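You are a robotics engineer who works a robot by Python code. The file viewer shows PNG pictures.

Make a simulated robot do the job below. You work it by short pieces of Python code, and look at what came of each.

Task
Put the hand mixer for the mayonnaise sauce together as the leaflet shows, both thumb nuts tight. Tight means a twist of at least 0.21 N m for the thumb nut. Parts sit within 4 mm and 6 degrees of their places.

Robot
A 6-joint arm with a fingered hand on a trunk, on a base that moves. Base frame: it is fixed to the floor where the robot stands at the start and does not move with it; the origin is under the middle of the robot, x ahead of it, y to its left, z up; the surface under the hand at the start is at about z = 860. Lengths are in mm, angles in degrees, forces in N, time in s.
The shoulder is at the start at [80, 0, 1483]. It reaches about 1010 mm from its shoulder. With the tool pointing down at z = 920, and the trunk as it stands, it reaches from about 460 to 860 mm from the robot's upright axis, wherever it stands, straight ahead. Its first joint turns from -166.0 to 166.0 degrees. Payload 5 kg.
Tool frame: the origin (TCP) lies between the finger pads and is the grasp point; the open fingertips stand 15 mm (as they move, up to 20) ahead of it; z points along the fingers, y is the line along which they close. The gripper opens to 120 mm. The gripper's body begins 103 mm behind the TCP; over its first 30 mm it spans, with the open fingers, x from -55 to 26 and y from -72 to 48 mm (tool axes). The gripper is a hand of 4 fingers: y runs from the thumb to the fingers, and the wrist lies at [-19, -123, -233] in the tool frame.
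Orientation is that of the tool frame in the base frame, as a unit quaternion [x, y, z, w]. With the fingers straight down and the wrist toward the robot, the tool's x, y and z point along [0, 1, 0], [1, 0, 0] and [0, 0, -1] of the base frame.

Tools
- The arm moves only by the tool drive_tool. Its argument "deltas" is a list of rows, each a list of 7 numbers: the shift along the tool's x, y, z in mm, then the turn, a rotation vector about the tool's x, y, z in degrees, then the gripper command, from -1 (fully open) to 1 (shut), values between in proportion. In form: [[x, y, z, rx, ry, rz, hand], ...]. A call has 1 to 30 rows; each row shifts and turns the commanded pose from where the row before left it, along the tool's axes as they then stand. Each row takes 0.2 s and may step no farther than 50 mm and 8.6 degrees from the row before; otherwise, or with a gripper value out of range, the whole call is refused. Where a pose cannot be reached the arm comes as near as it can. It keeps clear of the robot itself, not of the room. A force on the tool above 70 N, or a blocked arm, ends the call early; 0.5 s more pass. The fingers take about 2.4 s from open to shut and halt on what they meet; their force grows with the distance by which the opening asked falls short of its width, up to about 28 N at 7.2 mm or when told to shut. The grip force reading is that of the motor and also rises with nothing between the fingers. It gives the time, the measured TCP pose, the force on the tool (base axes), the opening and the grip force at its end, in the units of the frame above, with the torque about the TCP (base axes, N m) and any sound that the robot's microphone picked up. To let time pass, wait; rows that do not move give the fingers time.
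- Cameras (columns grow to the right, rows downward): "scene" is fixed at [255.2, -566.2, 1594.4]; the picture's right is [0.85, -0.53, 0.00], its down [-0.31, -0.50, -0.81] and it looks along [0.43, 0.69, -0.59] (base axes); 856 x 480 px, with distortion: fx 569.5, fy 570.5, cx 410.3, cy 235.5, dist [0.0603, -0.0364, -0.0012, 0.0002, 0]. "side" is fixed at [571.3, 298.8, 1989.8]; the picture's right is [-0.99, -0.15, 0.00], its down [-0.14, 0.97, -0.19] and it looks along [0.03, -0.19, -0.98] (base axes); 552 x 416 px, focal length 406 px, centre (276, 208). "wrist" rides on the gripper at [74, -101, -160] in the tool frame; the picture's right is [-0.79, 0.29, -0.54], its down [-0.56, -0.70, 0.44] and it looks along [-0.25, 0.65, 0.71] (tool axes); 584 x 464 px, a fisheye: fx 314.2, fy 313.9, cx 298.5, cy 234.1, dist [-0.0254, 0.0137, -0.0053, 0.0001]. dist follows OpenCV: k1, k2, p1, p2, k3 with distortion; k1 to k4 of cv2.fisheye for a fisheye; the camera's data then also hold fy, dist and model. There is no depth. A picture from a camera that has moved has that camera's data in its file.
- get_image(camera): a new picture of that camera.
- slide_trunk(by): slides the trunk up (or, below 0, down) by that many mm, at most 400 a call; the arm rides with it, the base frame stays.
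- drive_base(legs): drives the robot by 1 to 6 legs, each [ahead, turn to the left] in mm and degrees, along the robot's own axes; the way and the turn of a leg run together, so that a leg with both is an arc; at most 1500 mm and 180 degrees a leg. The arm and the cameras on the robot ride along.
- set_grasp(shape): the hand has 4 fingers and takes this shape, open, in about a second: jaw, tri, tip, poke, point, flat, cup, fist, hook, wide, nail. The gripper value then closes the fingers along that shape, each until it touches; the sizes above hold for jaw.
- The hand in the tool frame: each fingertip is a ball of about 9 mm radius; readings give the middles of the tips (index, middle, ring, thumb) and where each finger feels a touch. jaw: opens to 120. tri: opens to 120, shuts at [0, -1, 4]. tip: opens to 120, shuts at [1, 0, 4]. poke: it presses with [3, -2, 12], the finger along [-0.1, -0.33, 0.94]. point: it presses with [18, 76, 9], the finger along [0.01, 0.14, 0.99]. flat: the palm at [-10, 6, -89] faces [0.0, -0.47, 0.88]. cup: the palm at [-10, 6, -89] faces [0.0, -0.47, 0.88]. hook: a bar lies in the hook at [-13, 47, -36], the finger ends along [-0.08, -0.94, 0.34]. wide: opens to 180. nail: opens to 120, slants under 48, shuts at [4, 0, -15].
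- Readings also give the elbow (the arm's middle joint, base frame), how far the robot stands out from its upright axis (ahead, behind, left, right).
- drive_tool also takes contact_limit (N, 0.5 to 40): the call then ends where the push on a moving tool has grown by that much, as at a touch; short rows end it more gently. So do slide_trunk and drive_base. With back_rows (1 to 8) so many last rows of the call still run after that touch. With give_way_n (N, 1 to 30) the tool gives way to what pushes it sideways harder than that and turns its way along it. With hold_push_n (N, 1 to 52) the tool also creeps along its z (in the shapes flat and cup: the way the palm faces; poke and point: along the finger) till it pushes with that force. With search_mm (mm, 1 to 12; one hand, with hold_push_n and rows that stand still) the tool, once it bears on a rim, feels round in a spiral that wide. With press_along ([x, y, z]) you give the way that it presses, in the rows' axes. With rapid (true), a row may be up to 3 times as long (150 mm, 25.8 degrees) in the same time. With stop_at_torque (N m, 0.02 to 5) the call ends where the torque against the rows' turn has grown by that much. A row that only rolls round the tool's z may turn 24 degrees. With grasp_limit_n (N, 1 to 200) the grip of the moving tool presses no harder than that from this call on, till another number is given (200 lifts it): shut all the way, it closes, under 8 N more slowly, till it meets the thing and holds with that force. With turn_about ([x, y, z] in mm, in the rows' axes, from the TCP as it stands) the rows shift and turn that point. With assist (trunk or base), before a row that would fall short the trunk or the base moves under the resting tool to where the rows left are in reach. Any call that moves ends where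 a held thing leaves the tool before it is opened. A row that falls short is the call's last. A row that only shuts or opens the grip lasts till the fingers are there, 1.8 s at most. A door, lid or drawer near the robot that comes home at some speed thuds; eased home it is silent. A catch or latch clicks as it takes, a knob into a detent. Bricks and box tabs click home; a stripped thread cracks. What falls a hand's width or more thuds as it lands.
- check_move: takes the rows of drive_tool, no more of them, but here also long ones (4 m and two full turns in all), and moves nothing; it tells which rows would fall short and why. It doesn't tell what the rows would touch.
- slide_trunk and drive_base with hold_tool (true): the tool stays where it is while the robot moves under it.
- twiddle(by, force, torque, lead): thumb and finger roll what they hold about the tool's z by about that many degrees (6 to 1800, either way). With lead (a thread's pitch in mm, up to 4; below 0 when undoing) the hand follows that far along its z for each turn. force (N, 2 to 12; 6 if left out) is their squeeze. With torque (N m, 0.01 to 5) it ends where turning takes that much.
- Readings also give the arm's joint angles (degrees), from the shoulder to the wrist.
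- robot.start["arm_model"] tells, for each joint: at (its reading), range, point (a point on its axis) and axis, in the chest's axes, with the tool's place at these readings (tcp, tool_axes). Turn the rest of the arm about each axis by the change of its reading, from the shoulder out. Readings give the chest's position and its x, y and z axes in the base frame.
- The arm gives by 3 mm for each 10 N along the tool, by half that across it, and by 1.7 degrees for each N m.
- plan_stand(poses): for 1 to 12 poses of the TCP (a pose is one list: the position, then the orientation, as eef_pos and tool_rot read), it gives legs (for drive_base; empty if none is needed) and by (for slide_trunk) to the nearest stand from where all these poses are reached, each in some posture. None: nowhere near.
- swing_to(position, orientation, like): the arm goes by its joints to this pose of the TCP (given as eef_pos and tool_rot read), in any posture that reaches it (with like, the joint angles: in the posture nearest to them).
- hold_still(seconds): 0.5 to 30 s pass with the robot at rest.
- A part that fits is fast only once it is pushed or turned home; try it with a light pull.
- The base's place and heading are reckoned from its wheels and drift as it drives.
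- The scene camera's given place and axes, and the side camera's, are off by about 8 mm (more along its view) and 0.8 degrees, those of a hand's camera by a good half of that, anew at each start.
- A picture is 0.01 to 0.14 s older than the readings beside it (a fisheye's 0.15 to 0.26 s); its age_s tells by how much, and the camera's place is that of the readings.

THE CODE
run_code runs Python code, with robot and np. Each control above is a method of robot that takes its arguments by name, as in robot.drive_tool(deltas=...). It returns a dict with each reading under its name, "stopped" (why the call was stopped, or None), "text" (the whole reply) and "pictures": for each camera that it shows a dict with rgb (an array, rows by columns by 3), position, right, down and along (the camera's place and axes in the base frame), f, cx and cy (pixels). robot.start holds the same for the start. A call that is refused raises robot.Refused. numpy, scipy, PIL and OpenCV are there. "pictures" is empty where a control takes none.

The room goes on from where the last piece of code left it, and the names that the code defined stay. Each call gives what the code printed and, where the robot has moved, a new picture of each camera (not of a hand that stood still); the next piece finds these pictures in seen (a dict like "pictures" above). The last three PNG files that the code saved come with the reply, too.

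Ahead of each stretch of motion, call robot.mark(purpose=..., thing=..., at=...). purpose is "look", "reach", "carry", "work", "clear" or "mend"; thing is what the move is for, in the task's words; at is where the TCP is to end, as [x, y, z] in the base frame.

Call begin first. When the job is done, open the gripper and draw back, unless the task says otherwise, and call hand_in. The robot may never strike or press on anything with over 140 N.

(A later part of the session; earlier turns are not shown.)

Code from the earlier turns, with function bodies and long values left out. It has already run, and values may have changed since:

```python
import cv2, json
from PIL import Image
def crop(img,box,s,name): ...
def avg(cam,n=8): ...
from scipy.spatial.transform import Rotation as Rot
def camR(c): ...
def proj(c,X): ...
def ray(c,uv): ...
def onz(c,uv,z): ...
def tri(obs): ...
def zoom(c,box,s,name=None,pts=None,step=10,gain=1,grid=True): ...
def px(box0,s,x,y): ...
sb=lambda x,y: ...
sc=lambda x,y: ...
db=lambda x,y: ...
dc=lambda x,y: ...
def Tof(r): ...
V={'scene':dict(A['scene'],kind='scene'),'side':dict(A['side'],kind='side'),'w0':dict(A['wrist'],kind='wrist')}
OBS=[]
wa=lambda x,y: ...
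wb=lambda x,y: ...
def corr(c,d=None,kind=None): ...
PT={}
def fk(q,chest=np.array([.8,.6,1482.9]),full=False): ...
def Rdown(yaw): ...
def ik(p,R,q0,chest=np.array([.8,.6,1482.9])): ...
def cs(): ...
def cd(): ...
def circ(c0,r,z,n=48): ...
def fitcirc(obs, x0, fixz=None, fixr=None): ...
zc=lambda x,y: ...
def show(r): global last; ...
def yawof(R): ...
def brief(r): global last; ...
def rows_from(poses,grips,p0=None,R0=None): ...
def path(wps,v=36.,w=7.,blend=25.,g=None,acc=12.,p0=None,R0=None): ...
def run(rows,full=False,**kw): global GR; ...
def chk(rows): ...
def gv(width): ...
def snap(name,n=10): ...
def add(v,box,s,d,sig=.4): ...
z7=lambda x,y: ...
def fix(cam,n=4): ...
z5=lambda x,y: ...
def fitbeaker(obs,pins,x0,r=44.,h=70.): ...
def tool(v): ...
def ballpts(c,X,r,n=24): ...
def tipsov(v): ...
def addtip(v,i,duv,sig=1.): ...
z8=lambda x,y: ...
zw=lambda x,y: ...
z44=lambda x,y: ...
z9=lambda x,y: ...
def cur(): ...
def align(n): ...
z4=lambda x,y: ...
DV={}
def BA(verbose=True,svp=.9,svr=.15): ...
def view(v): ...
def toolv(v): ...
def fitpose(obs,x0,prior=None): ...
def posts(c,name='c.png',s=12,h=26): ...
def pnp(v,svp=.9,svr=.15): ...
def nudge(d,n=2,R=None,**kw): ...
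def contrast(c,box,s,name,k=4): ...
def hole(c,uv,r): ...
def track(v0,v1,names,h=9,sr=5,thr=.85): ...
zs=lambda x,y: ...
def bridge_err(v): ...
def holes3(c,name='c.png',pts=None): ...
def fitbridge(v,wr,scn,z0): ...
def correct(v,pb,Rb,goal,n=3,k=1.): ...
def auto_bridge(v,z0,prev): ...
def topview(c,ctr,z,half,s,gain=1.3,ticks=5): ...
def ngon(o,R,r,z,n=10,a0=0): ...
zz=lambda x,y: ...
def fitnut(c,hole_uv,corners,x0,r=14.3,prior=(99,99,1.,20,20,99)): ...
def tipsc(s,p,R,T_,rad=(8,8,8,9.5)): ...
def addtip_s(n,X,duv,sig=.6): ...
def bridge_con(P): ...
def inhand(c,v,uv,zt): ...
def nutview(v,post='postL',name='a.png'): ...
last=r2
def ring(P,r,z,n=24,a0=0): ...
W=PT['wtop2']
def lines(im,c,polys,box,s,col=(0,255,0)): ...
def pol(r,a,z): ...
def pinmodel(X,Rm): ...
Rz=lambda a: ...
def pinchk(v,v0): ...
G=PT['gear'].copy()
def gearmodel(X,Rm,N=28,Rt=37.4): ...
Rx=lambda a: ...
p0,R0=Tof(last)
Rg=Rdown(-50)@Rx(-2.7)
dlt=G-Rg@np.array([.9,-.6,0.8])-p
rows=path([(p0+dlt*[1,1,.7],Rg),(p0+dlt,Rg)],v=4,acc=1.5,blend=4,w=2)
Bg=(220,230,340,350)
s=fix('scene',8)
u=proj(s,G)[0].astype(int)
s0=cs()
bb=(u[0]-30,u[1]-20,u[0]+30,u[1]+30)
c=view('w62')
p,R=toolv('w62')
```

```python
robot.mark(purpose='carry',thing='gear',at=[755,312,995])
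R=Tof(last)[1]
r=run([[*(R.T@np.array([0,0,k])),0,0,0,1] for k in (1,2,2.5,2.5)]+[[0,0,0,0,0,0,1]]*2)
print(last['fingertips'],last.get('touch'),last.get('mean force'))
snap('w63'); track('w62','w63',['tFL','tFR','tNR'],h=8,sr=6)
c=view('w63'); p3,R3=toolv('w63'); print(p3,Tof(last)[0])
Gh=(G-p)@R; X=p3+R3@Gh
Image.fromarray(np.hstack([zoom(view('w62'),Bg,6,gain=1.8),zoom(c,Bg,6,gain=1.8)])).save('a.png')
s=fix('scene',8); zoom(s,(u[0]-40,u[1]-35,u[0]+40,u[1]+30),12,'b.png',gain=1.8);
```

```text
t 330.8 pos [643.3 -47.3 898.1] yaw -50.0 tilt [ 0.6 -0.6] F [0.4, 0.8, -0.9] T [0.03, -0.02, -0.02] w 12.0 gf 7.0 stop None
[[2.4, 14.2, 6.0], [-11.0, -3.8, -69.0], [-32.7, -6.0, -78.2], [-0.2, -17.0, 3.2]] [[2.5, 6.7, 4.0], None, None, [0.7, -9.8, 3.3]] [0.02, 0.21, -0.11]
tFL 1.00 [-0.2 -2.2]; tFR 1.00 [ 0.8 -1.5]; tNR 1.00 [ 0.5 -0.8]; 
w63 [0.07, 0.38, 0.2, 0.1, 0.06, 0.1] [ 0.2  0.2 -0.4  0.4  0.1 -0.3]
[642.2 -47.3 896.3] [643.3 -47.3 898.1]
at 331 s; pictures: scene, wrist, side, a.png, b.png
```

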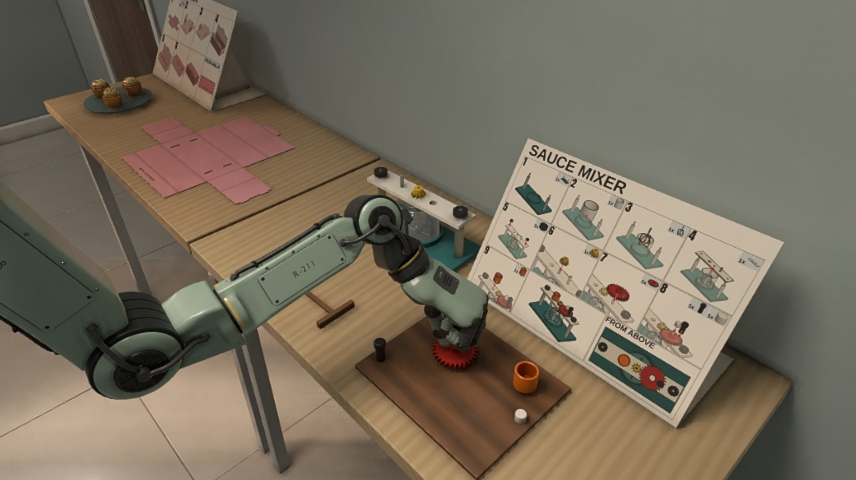

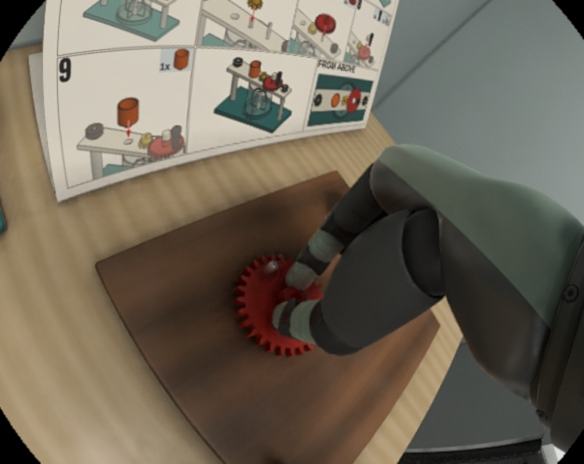

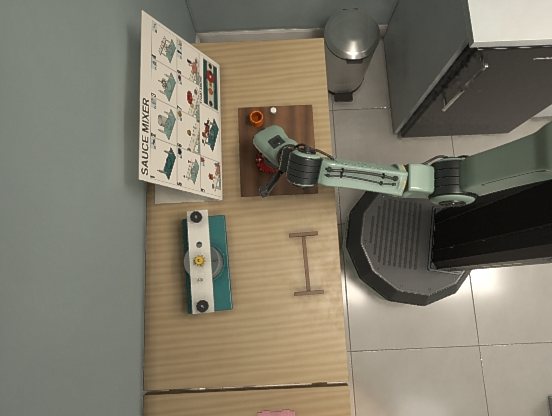

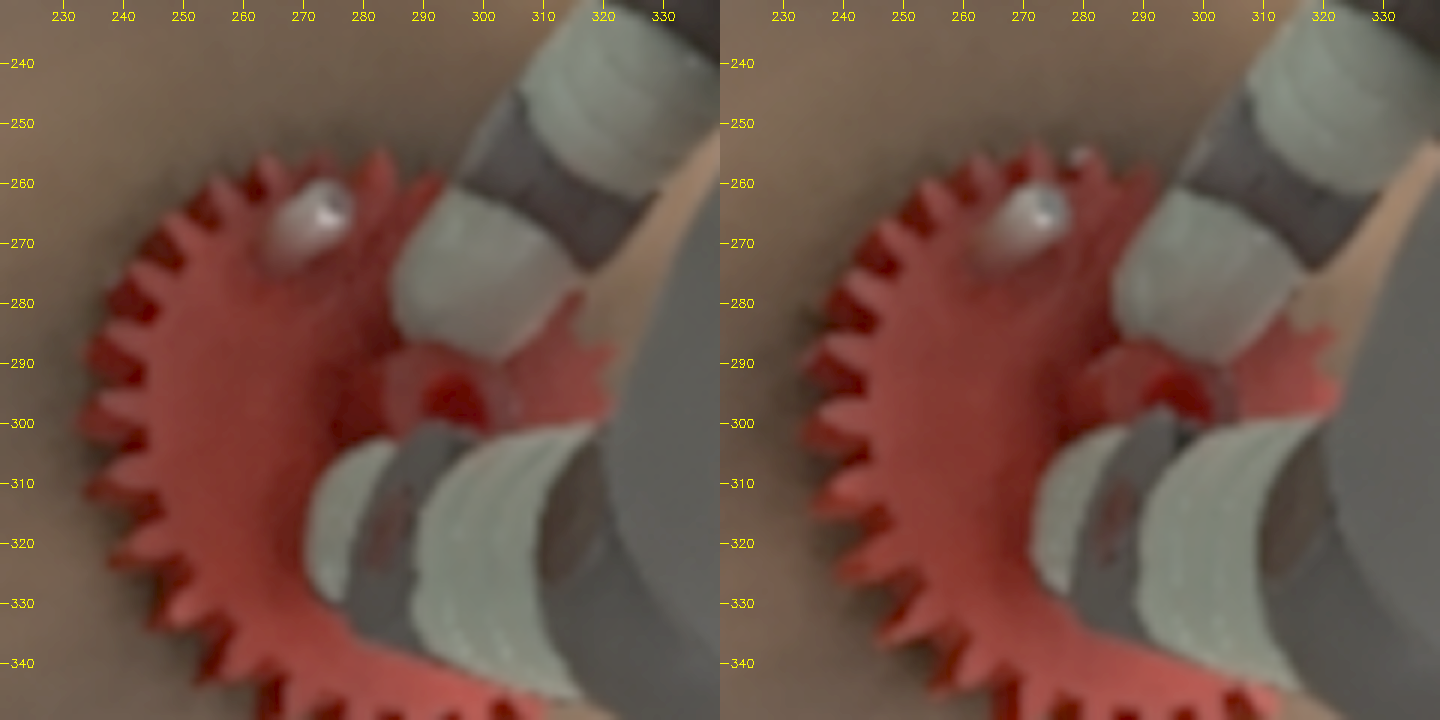

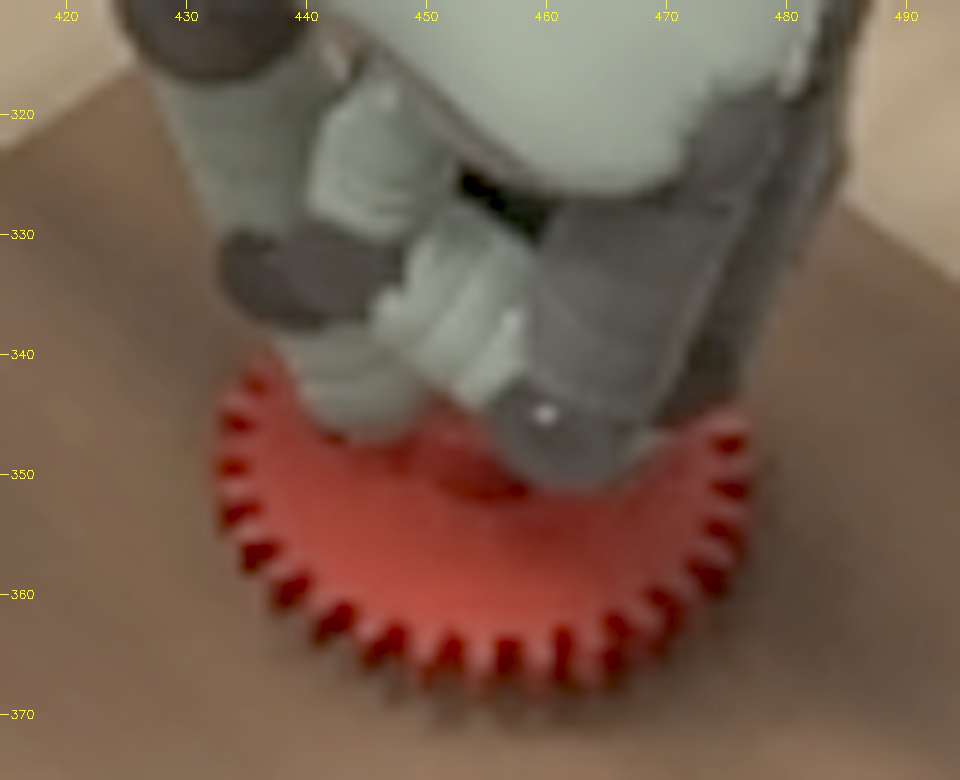

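```python
r=robot.hold_still(seconds=2); last=r; print(r['fingertips'],r['touch'],r['gripper_width'],r['grip_force'])
snap('w64')
def shift(v0,v1,box):
    x0,y0,x1,y1=box; g=[cv2.cvtColor(V[v]['rgb'],cv2.COLOR_RGB2GRAY).astype(np.float32) for v in (v0,v1)]
    t=cv2.resize(g[0][y0:y1,x0:x1],None,fx=8,fy=8,interpolation=cv2.INTER_CUBIC); w=cv2.resize(g[1][y0-4:y1+4,x0-4:x1+4],None,fx=8,fy=8,interpolation=cv2.INTER_CUBIC)
    m=cv2.matchTemplate(w,t,cv2.TM_CCOEFF_NORMED); _,mx,_,l=cv2.minMaxLoc(m); return np.array(l)/8-4,round(mx,2)
for b in [(264,257,280,273),(236,285,252,315),(255,330,275,350),(286,288,304,298),(270,300,290,330)]: print(b,shift('w62','w63',b),shift('w63','w64',b))
```

```text
[[2.0, 15.2, 5.5], [-11.0, -3.8, -69.0], [-32.8, -5.7, -77.8], [0.3, -16.0, 4.4]] [[2.0, 8.3, 5.0], None, None, [0.5, -9.5, 4.5]] 9.6 7.1
(264, 257, 280, 273) (array([-0.8, -0.1]), 0.96) (array([ 0.8, -1. ]), 0.95)
(236, 285, 252, 315) (array([0.2, 2.1]), 0.95) (array([ 0.2, -2.1]), 0.96)
(255, 330, 275, 350) (array([2.5, 0.9]), 0.95) (array([-0.8, -2.1]), 0.97)
(286, 288, 304, 298) (array([ 0.5, -0.1]), 0.89) (array([-0.1, -0.9]), 0.97)
(270, 300, 290, 330) (array([ 0.9, -1.5]), 0.97) (array([-0.2, -1.2]), 0.98)
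at 333 s; pictures: scene, wrist, side
```

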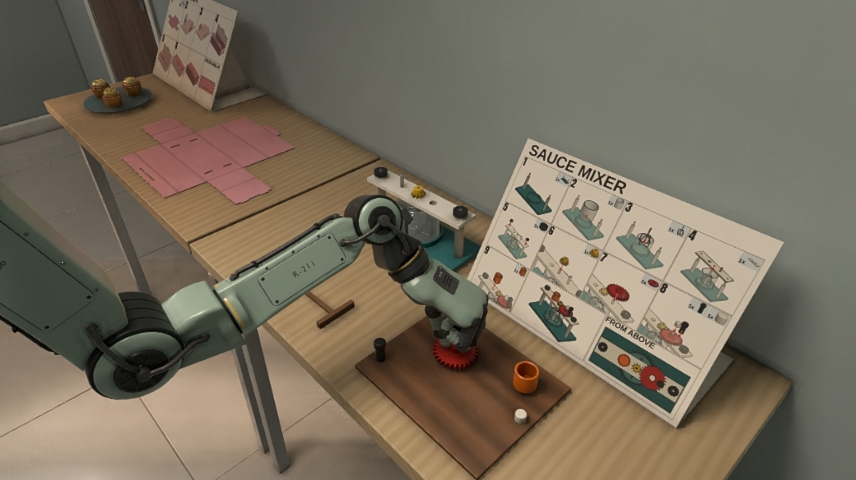

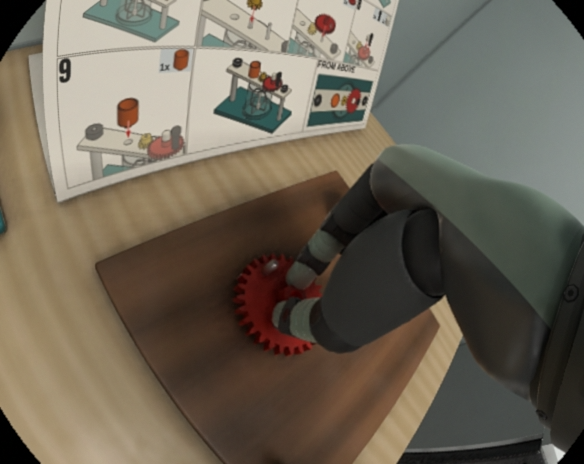

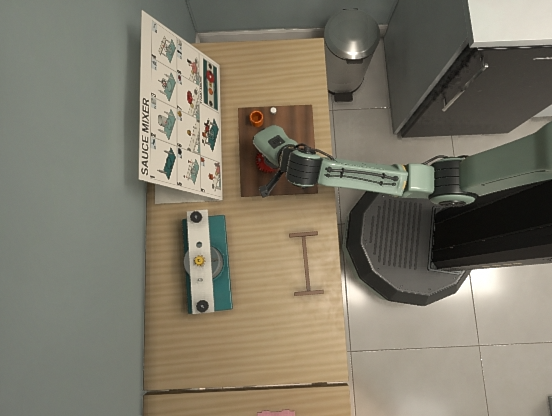

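```python
r=robot.hold_still(seconds=2); last=r; print(r['fingertips'],r['touch'],r['gripper_width'],r['grip_force'])
snap('w65')
for b in [(264,257,280,273),(236,285,252,315),(255,330,275,350),(286,288,304,298),(270,300,290,330)]: print(b,shift('w64','w65',b))
Image.fromarray(np.hstack([zoom(view('w62'),Bg,6,gain=1.8),zoom(view('w65'),Bg,6,gain=1.8)])).save('a.png')
```

```text
[[2.0, 15.2, 5.5], [-11.0, -3.8, -69.0], [-32.8, -5.7, -77.8], [0.3, -16.0, 4.4]] [[2.0, 7.4, 4.6], None, None, [-0.1, -9.3, 4.3]] 9.6 7.0
(264, 257, 280, 273) (array([0., 0.]), 1.0)
(236, 285, 252, 315) (array([0., 0.]), 1.0)
(255, 330, 275, 350) (array([0., 0.]), 0.99)
(286, 288, 304, 298) (array([ 0.1, -0.2]), 0.98)
(270, 300, 290, 330) (array([0., 0.]), 1.0)
at 335 s; pictures: scene, wrist, side, a.png
```

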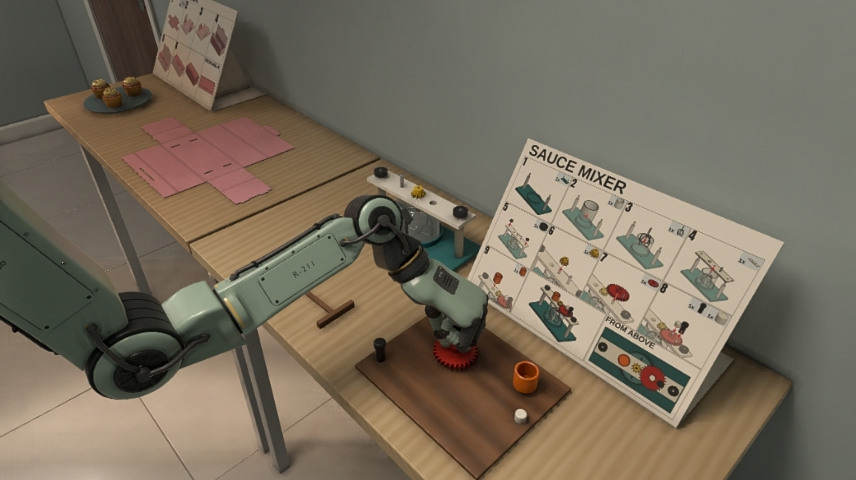

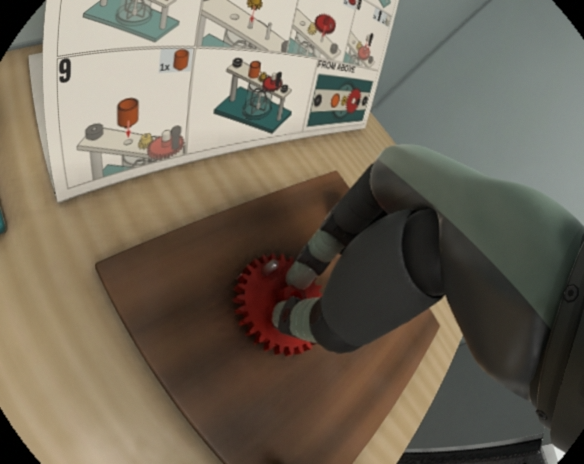

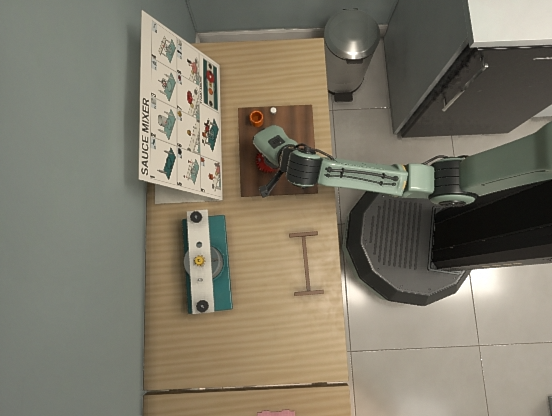

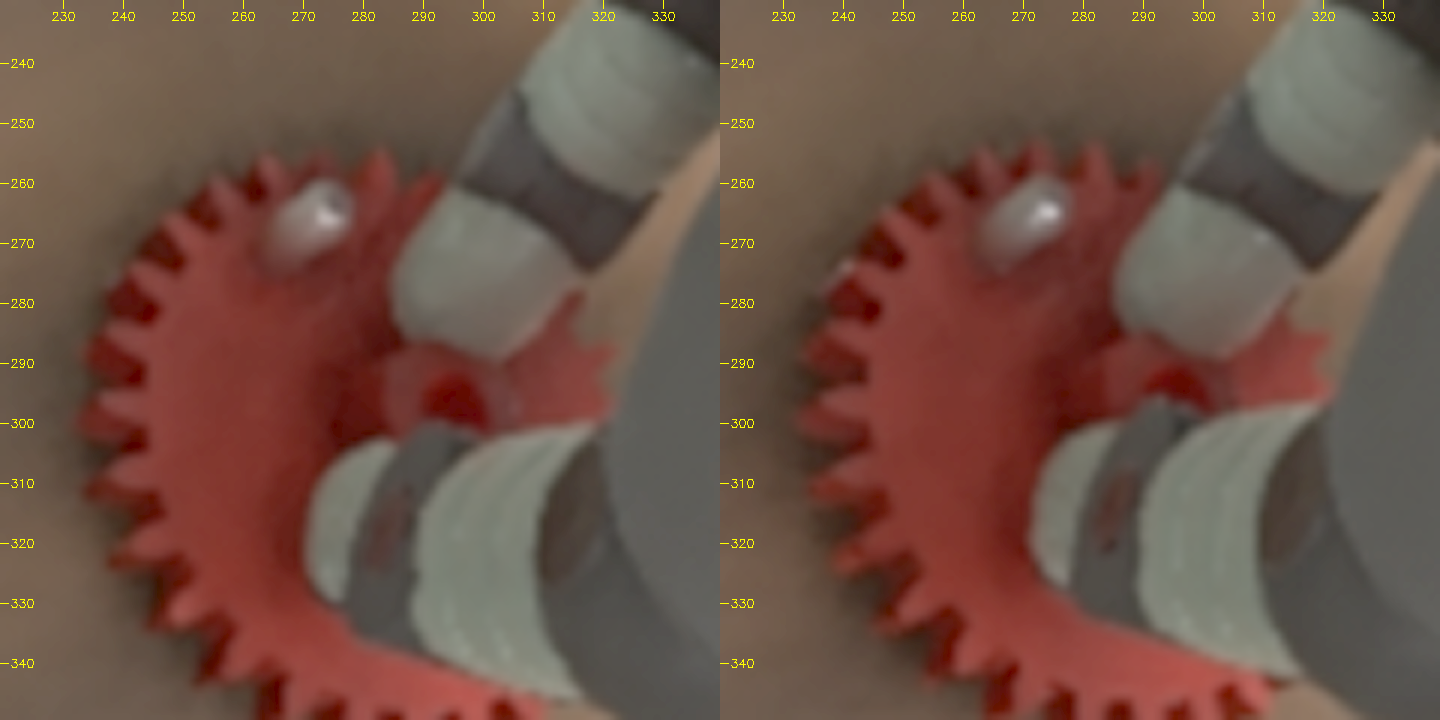

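```python
AX=PT['ax2'].copy(); print(AX,PT['wtop2'])
p0,R0=Tof(last); Rt=Rz(83.5)@R0
hin=np.array([.3,0,3.5])
tgt=np.array([AX[0]-1.5,AX[1]-1,1030.])-Rt@(hin*[1,1,0])
rows=path([(p0+[0,3,50],Rz(6)@R0),((670,130,1025),Rz(48)@R0),(tgt+[-10,-14,14],Rt),(tgt,Rt)],v=27,acc=3,blend=24,w=5.5)
print(len(rows)); chk(rows)
r=run(rows)
print(last['fingertips'],last['touch'])
snap('w66'); c=view('w66')
names=['bNL','bNR','hB2','cNL','ax2','wtop2','postL','postR']
pts=proj(c,[PT[n] for n in names]); print(dict(zip(names,pts.round(1).tolist())))
zoom(c,(110,190,400,464),3.5,'b.png',pts=pts,gain=1.3,step=20)
zoom(c,(220,240,340,370),8,'a.png',pts=pts,gain=1.6)
s=fix('scene'); u=proj(s,AX)[0].astype(int); bs=(u[0]-35,u[1]-35,u[0]+35,u[1]+30); zoom(s,bs,13,'c.png',gain=1.5,pts=proj(s,[W,AX,PT['hB2']]));print(bs)
```

```text
[754.6 311.7 999.6] [766.2 265.9 989.7]
26
every row is in reach
fingertips at the last pose, as now bent (base frame): [[766.0, 320.0, 1026.0], [757.0, 298.0, 1100.0], [768.0, 279.0, 1108.0], [741.0, 301.0, 1026.0]]
t 340.3 pos [ 754.4  311.1 1030.7] yaw 33.0 tilt [0.4 0.5] F [-0.6, -0.2, 0.2] T [0.0, 0.01, -0.01] w 9.5 gf 7.1 stop None
[[2.0, 15.2, 5.5], [-11.0, -3.8, -69.0], [-32.8, -5.7, -77.8], [0.3, -16.0, 4.4]] [[1.7, 8.1, 5.2], None, None, [0.0, -8.4, 4.0]]
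{'bNL': [127.7, 313.4], 'bNR': [297.6, 472.8], 'hB2': [327.1, 387.1], 'cNL': [166.9, 260.0], 'ax2': [274.2, 306.6], 'wtop2': [308.9, 352.8], 'postL': [211.2, 250.2], 'postR': [385.6, 427.9]}
(np.int64(366), np.int64(139), np.int64(436), np.int64(204))
at 340 s; pictures: scene, wrist, side, b.png, a.png, c.png
```

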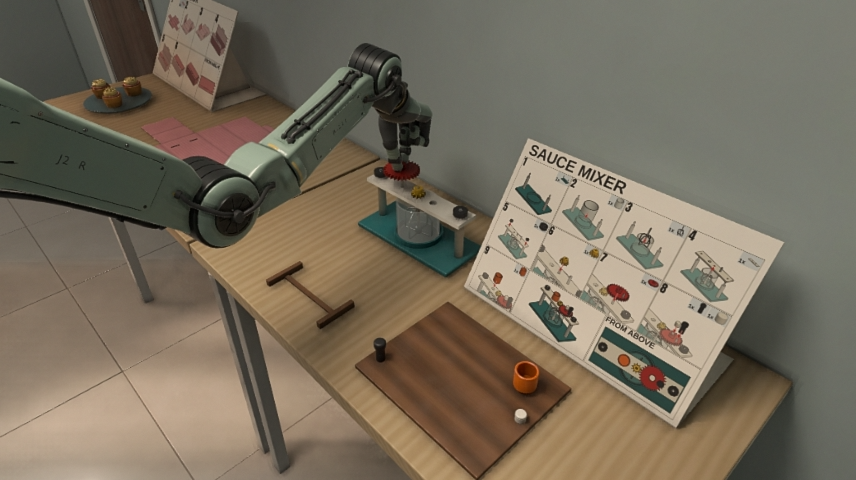

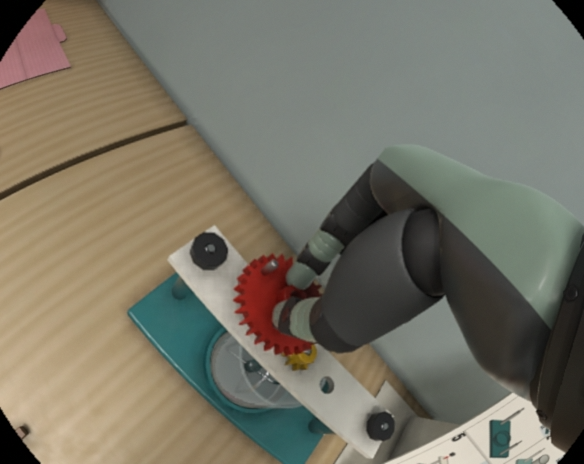

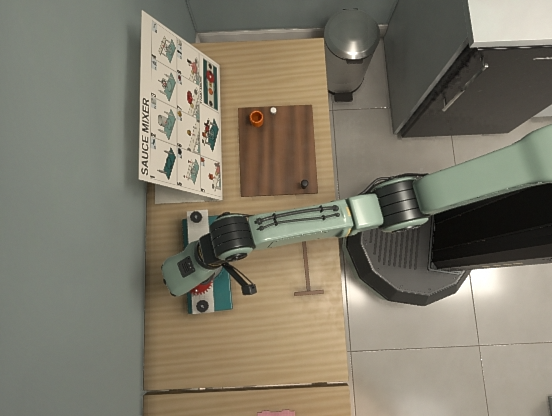

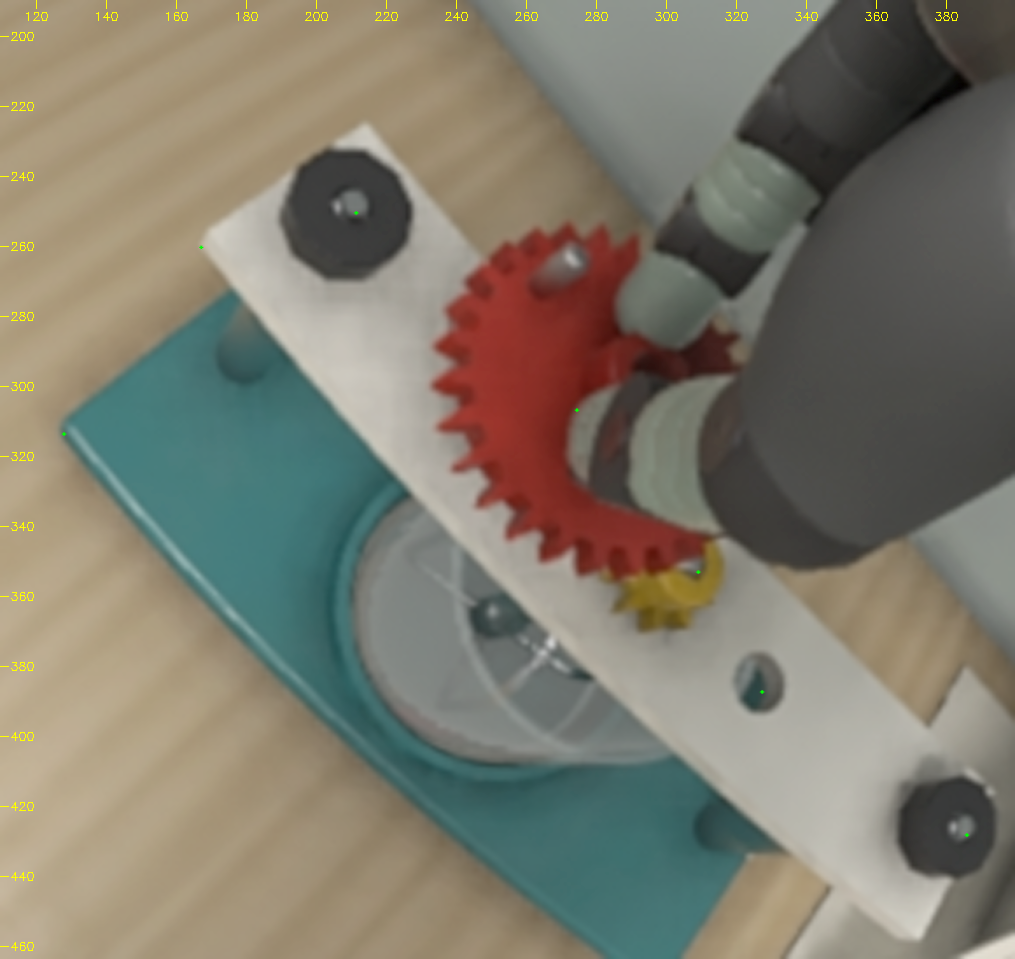

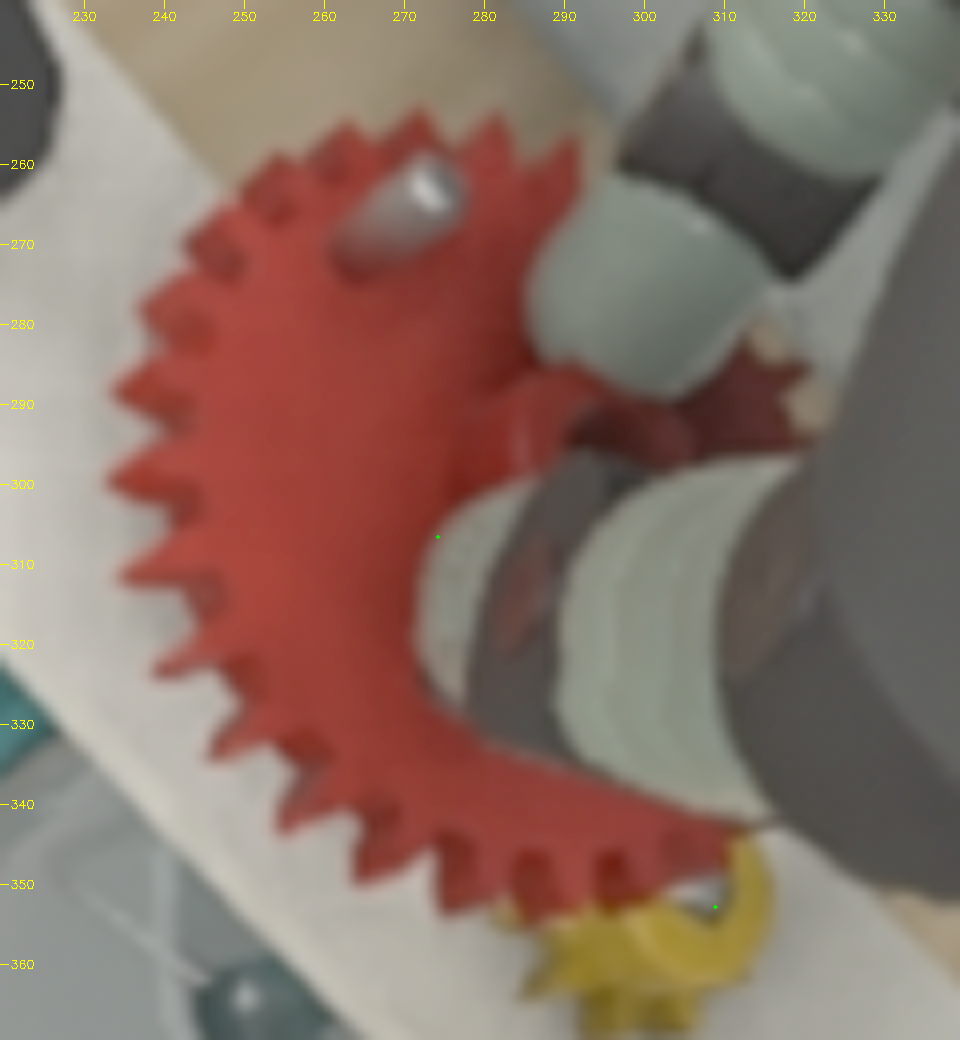

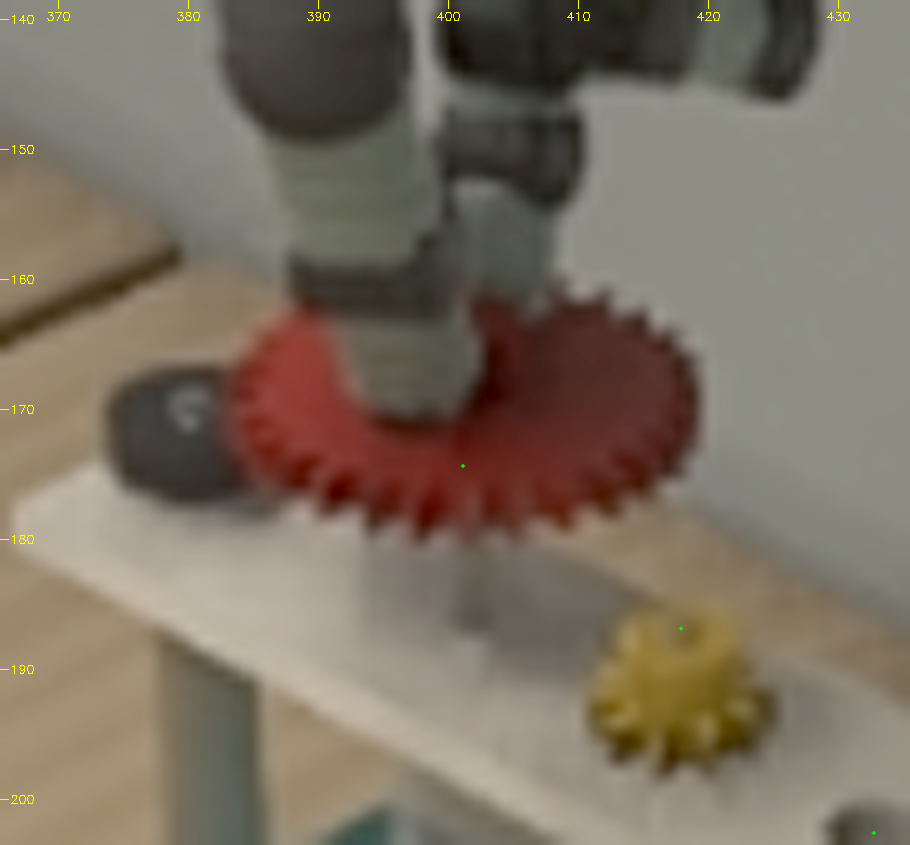

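```python
add('w66',(110,190),3.5,{'postL':(353,204,.4),'postR':(962,827,.4),'hB2':(759,682,.4),'bNL':(66,428,.7),'cNL':(207,237,.8)})
c=pnp('w66'); p,R=toolv('w66'); print(p,Tof(last)[0])
pit=360/28
def gobs(c,box,s,top,bot,crank,hole=None):
    o=[(c,pol(37.2,k*pit,-12),px(box,s,*q),.6) for k,q in top.items()]+[(c,pol(37.2,k*pit,-20),px(box,s,*q),.5) for k,q in bot.items()]+[(c,pol(26.1,0,2.5),px(box,s,*crank),.6)]
    if hole: o.append((c,[0,0,0],px(box,s,*hole),.5))
    return o
# check the model on the gear as it lay
o=gobs(view('w61'),(220,230),8,{-3:(497,205),-2:(420,203),-1:(347,213)},{2:(128,378),3:(98,463),4:(85,558),5:(98,655),6:(127,748),7:(180,835),8:(245,912)},(440,268),(594,547))
fitpose(o,[*G,0,0,11.5],prior=(9,9,9,9,9,9)); print(G)
o=gobs(c,(220,240),8,{-4:(578,135),-3:(498,112),-2:(420,105),-1:(348,118),0:(280,152),1:(225,205)},{1:(185,243),2:(138,310),3:(110,392),4:(106,483),5:(117,578),6:(152,672),7:(210,757),8:(280,830),9:(357,882),10:(443,912),11:(533,922)},(440,187),(603,445))
X,Rm=fitpose(o,[*(p-[0,0,4]),0,0,95],prior=(9,9,1,9,9,9)); print('bottom centre',X+Rm@[0,0,-20],'axle',AX,'in hand',(X-p)@R)
Bg=(220,240,340,370)
im=lines(zoom(c,Bg,8,gain=1.6),c,gearmodel(X,Rm),Bg,8); Image.fromarray(im).save('a.png')
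Image.fromarray(lines(zoom(s,bs,13,gain=1.5),s,gearmodel(X,Rm)+[[X+Rm@pol(37.2,k*pit,-20) for k in range(14,29)]],bs,13)).save('b.png')
Image.fromarray(np.hstack([topview(c,W,978.7,22,14),topview(c,W,970.7,22,14)])).save('c.png')
```

```text
w66 [-0.03, 1.13, -0.72, 0.16, -0.0, 0.04] [ 1.3  0.3  0.7 -0.3 -0.2  0.6 -0.9 -0.8 -2.3  0.6]
[ 753.4  309.  1032.1] [ 754.4  311.1 1030.7]
pose [642.4 -48.8 886.6   1.2  -1.3  12.6] sd [0.2 0.6 1.  1.  0.9 0.4] res [-0.1  0.9  0.1 -0.8 -0.2 -1.1  0.1  1.2 -0.1 -0.1  0.4 -1.1 -0.4 -1.1  0.2 -0.1 -0.3  0.5  0.3  0.5 -1.1  1.7  0.9 -0.2  0.  -0.2 -0.1  0.1 -0.1  0.1]
[642.2 -47.2 887.9]
pose [ 755.3  309.  1026.9   -0.9   -0.1   98. ] sd [0.3 0.2 0.5 0.6 0.7 0.3] res [-0.2 -0.3  0.4 -0.2  0.5  0.3 -0.1  0.5 -0.3  0.3 -1.2  0.  -0.5 -0.7  0.2 -0.5  0.4 -0.6 -0.5 -0.4  0.3 -0.2  0.4 -0.2 -0.5  0.  -0.4 -0.3  0.7  0.1  0.8
  0.6 -0.2  0.5 -1.5  0.5  1.6  0.8  0.2  0.  -1.2 -0.1 -0.   0.3]
bottom centre [ 755.3  308.7 1006.9] axle [754.6 311.7 999.6] in hand [-0.9  1.5  5.2]
at 340 s; pictures: a.png, b.png, c.png
```

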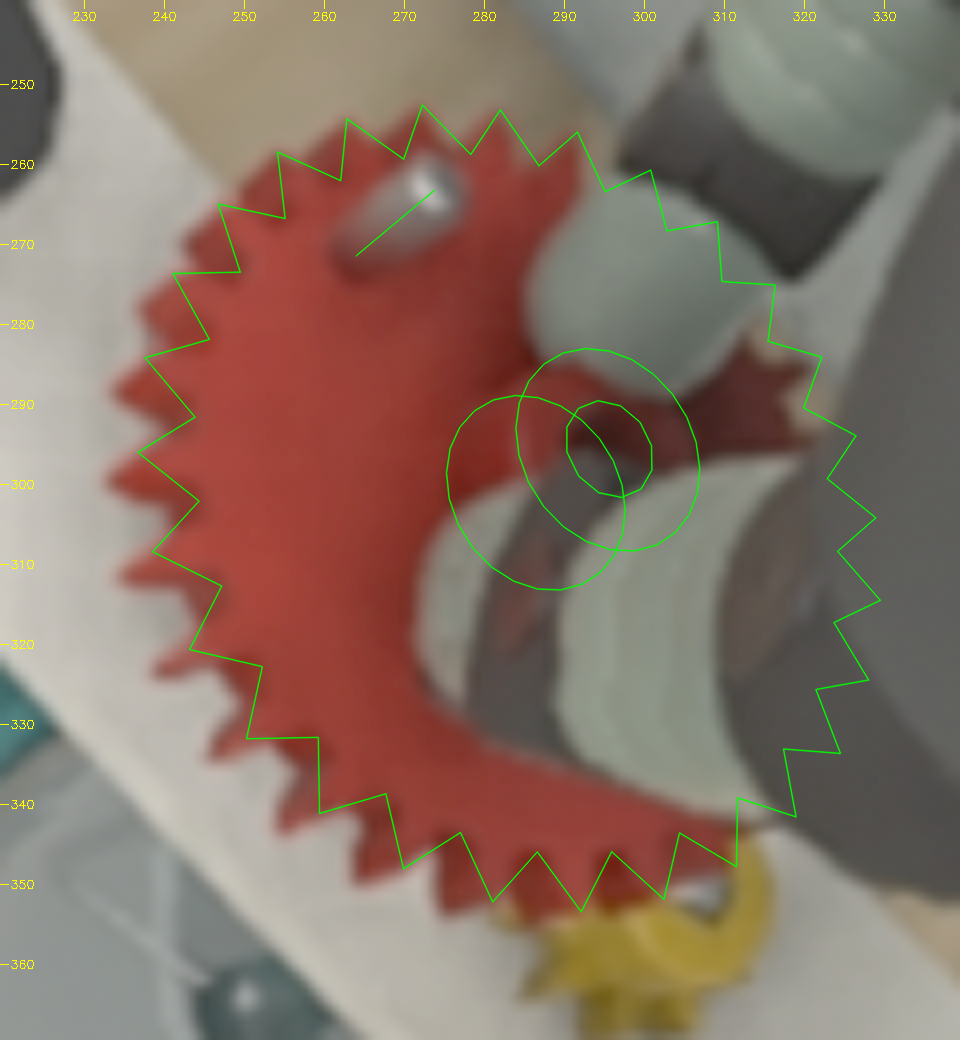

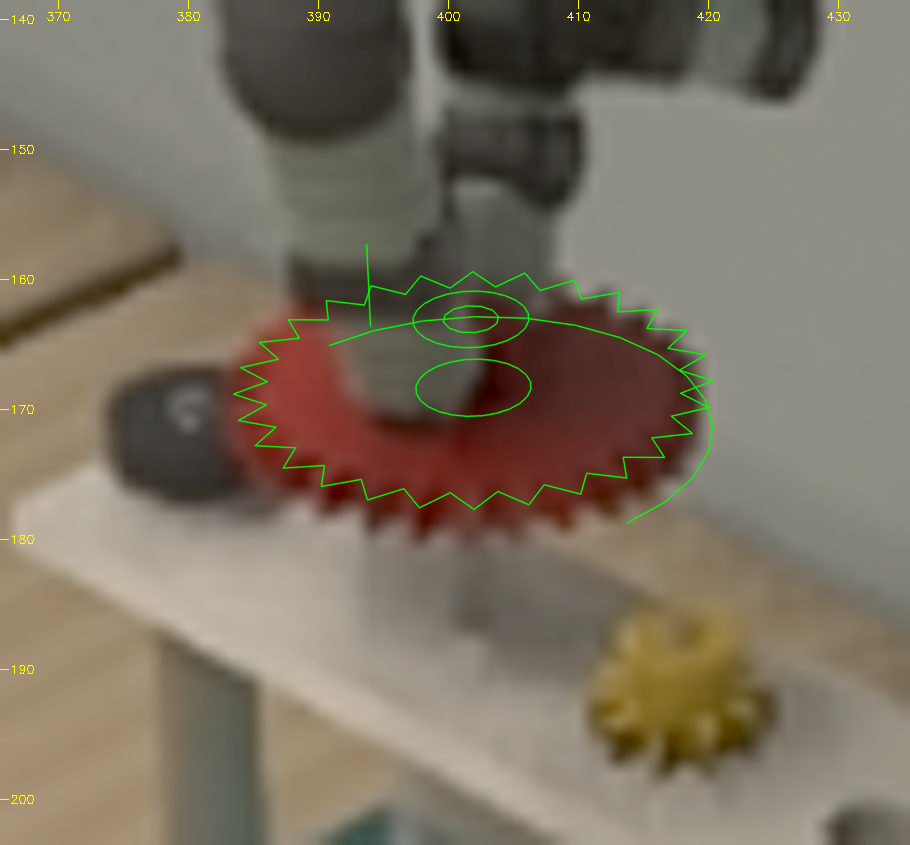

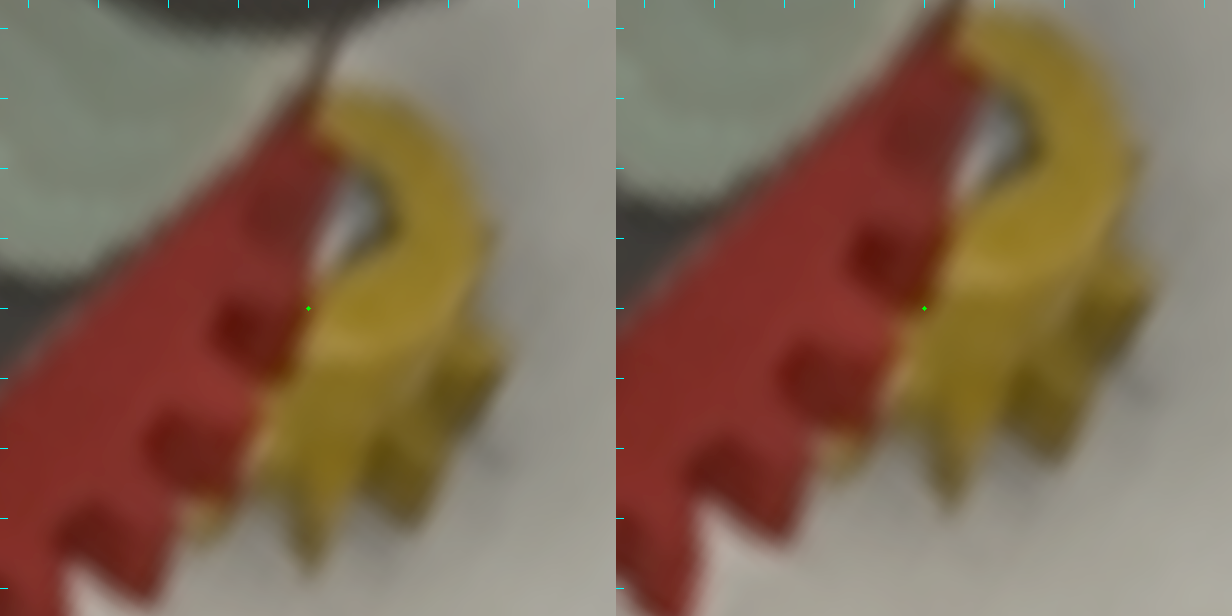

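```python
X,Rm=fitpose(o,[*(p-[0,0,3.8]),0,0,95],prior=(9,9,.15,2,2,9)); print('bottom centre',X+Rm@[0,0,-20],'axle',AX,'in hand',(X-p)@R)
def extremes(s,X,Rm):
    q=proj(s,[X+Rm@pol(37,a,z) for a in range(0,360,3) for z in (-12,-20)]); return q[:,0].min().round(2),q[:,0].max().round(2),q[:,1].max().round(2)
print('model',extremes(s,X,Rm),'axle',proj(s,AX+[0,0,11]))
def redext(s,box):
    x0,y0,x1,y1=box; im=cv2.resize(s['rgb'][y0:y1,x0:x1],None,fx=10,fy=10,interpolation=cv2.INTER_CUBIC).astype(float)
    g=im[...,1]; m=(im[...,0]-g>.22*(im[...,0]+g))
    ys,xs=np.nonzero(m); return [round((v+.5)/10-.5+b,2) for v,b in ((xs.min(),x0),(xs.max(),x0),(ys.max(),y0))]
print('seen',redext(s,(375,155,425,183)))
print('start: model',extremes(s0,G,Rz(11.5)),'seen',redext(s0,(425,328,485,378)))
Image.fromarray(lines(zoom(s,bs,13,gain=1.5),s,gearmodel(X,Rm)+[[X+Rm@pol(37.2,k*pit,-20) for k in range(3,17)]]+[[AX,AX-[0,0,29]]],bs,13)).save('b.png')
```

```text
pose [ 754.5  309.1 1028.2   -1.4   -0.    97.7] sd [0.1 0.2 0.1 0.5 0.7 0.3] res [ 0.2 -0.5  0.7 -0.3  0.7  0.1 -0.1  0.2 -0.4 -0.1 -1.3 -0.3 -0.6 -0.9 -0.  -0.7  0.1 -0.8 -0.8 -0.6 -0.  -0.3  0.1 -0.1 -0.7  0.2 -0.4  0.1  0.8  0.6  1.2
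  1.2  0.5  1.2 -1.5 -0.2  2.   0.5  0.1  0.  -0.7 -0.7 -0.   0.3]
bottom centre [ 754.5  308.6 1008.2] axle [754.6 311.7 999.6] in hand [-0.5  0.9  3.9]
model (np.float64(383.29), np.float64(419.92), np.float64(180.54)) axle [[401.  169.6]]
seen [np.float64(374.55), np.float64(419.05), np.float64(179.95)]
start: model (np.float64(432.69), np.float64(477.53), np.float64(372.03)) seen [np.float64(431.55), np.float64(479.05), np.float64(372.55)]
at 340 s; pictures: b.png
```

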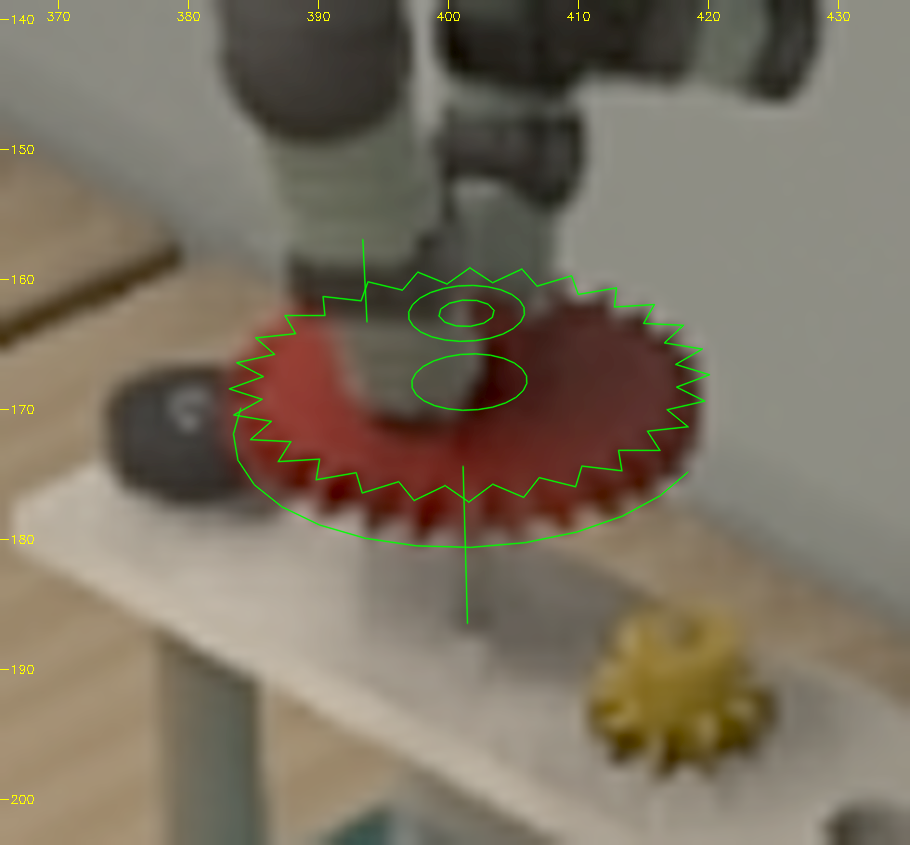

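```python
keep=[o_ for o_ in OBS if o_[0]=='w66']
Xh=(X-p)@R; Rh=R.T@Rm
# centres of the nuts' top faces as further landmarks
PT['nL']=PT['postL']-[0,0,2]; PT['nR']=PT['postR']-[0,0,2]
for ref in ['w56','w57','w59']:
    OBS[:]=[o_ for o_ in OBS if o_[0]!='w66']; DV.pop('w66',None)
    track(ref,'w66',['bNL','nL','nR','cNL','cFL'],h=14,sr=6,thr=.8)
    p,R=toolv('w66'); cc=view(ref); print(ref,'gear',p+R@Xh, p+R@(Xh+Rh@[0,0,-20]))
    uu=proj(cc,AX)[0].astype(int)
ims=[]
for ref in ['w56','w57','w59']:
    cc=view(ref); uu=proj(cc,AX)[0].astype(int); bb=(uu[0]-24,uu[1]-10,uu[0]+10,uu[1]+24)
    ims.append(lines(zoom(cc,bb,14,gain=1.),cc,[ring(AX,4,AX[2]),ring(AX,4,970.5)],bb,14))
Image.fromarray(np.hstack(ims)).save('a.png')
```

```text
bNL 0.99 [-0.2 -2.8]; nL 0.97 [-0.2 -2.8]; nR 0.97 [-0.8 -2. ]; cNL 0.96 [ 0.  -2.5]; cFL 0.97 [ 1.2 -1.2]; 
w66 [-0.55, 1.17, -0.31, 0.12, -0.0, 0.18] [ 0.9  1.2  1.3  1.1 -0.1  0.7  0.8  0.  -2.9 -2.5]
w56 gear [ 754.6  309.4 1027.7] [ 754.6  308.9 1007.7]
bNL 0.99 [ 0.  -2.5]; nL 0.98 [-0.2 -2.5]; nR 0.98 [-0.8 -2. ]; cNL 0.97 [ 0.2 -2.5]; cFL 0.98 [ 1.  -0.8]; 
w66 [-0.42, 1.14, -0.62, 0.09, 0.01, 0.14] [ 0.6  1.1  1.3  1.1 -0.2  0.6  0.4  0.8 -2.1 -3.2]
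w57 gear [ 754.4  309.5 1028. ] [ 754.5  309.  1008. ]
bNL 0.99 [-0.2 -2.5]; nL 0.95 [-0.2 -2.2]; nR 0.90 [-1. -2.]; cNL 0.97 [ 0.2 -2.5]; cFL 0.96 [0.8 1. ]; 
w66 [-0.36, 1.07, -1.25, 0.01, -0.04, 0.14] [ 1.3  2.   1.   1.8 -0.7  1.1  0.3  2.1 -1.8 -6.6]
w59 gear [ 754.3  309.6 1028.7] [ 754.4  309.1 1008.7]
at 340 s; pictures: a.png
```

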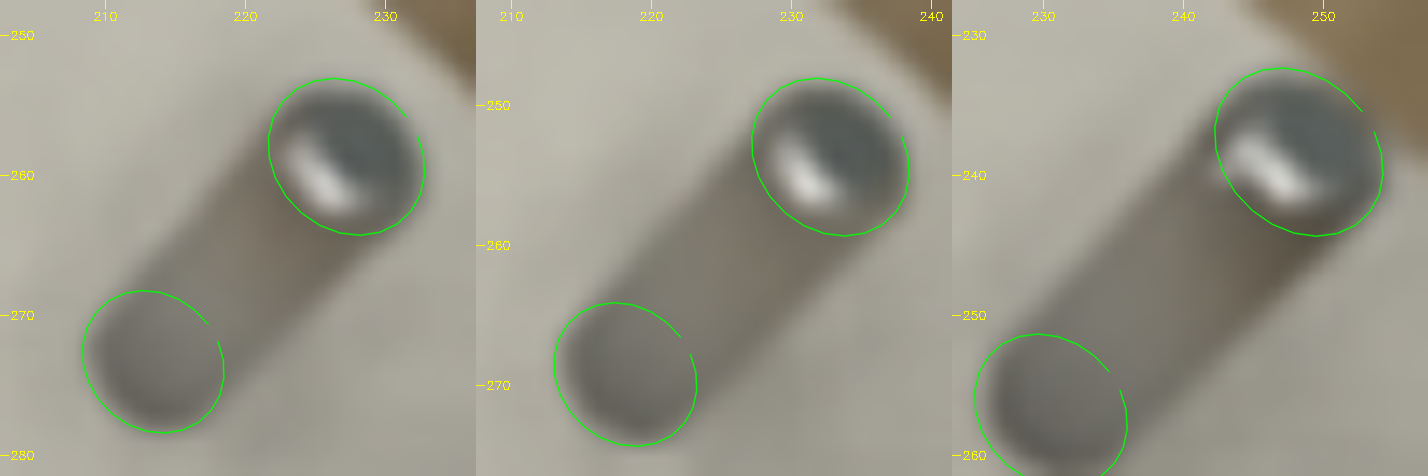

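```python
OBS[:]=[o_ for o_ in OBS if o_[0]!='w66']; DV.pop('w66',None); track('w57','w66',['bNL','nL','nR','cNL'],h=14,sr=6,thr=.8)
p0,R0=Tof(last)
Rn=Rx(.7)@Rz(-2.6)@R0
rows=path([(p0+[0,2.1,-5.],Rn)],v=3,acc=1.5,w=1.5)
r=run(rows)
def gearchk(v,v0,lm=('bNL','nL','nR','cNL','hB2')):
    global X,Rm,p,R,c,s
    snap(v); track(v0,v,lm,h=13,sr=6,thr=.85)
    c=view(v); p,R=toolv(v); X=p+R@Xh; Rm=R@Rh
    print(p,Tof(last)[0],'top',X,'bottom-axle',X+Rm@[0,0,-20]-AX,'yaw',np.degrees(np.arctan2(Rm[1,0],Rm[0,0])).round(1),'n',Rm[:,2].round(3).tolist(),last['touch'])
    print('in-hand shifts',[shift('w66',v,b) for b in [(264,257,280,273),(238,285,252,315),(262,330,285,350)]])
    Image.fromarray(lines(zoom(c,(220,240,350,385),7,gain=1.6),c,gearmodel(X,Rm),(220,240,350,385),7)).save('a.png')
    s=fix('scene'); Image.fromarray(lines(zoom(s,bs,13,gain=1.5),s,[[X+Rm@pol(37.2,k*pit,-20) for k in range(3,17)]]+[[AX,AX-[0,0,29]]],bs,13)).save('b.png')
gearchk('w67','w66')
```

```text
bNL 0.99 [ 0.  -2.5]; nL 0.98 [-0.2 -2.5]; nR 0.98 [-0.8 -2. ]; cNL 0.97 [ 0.2 -2.5]; 
w66 [-0.34, 1.16, -0.16, 0.17, 0.01, 0.1] [-0.1  0.5  0.5  0.1  0.1  0.  -0.6 -0.1]
t 341.3 pos [ 756.3  310.6 1025.4] yaw 30.7 tilt [0.7 1.3] F [-0.1, -0.2, -0.8] T [0.04, -0.02, -0.01] w 9.5 gf 6.9 stop None
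bNL 0.99 [-0.2 -0.2]; nL 0.98 [0.5 0. ]; nR 0.96 [-0.2  0.2]; cNL 0.99 [ 0.2 -0.2]; hB2 0.99 [-0.2  0.2]; 
w67 [1.05, 0.45, 0.64, -0.03, -0.02, 0.13] [ 0.6  0.  -0.7 -0.2  0.   0.1 -0.1  0.3  0.4 -0.2]
[ 755.   311.8 1025.4] [ 756.3  310.6 1025.4] top [ 756.1  311.9 1021.5] bottom-axle [1.6 0.  1.9] yaw 95.7 n [-0.006, 0.011, 1.0] [[1.9, 8.2, 4.9], None, None, [-0.3, -9.2, 3.7]]
in-hand shifts [(array([0., 0.]), 1.0), (array([-0.2,  0.1]), 0.98), (array([0. , 0.2]), 0.98)]
at 341 s; pictures: scene, wrist, side, a.png, b.png
```

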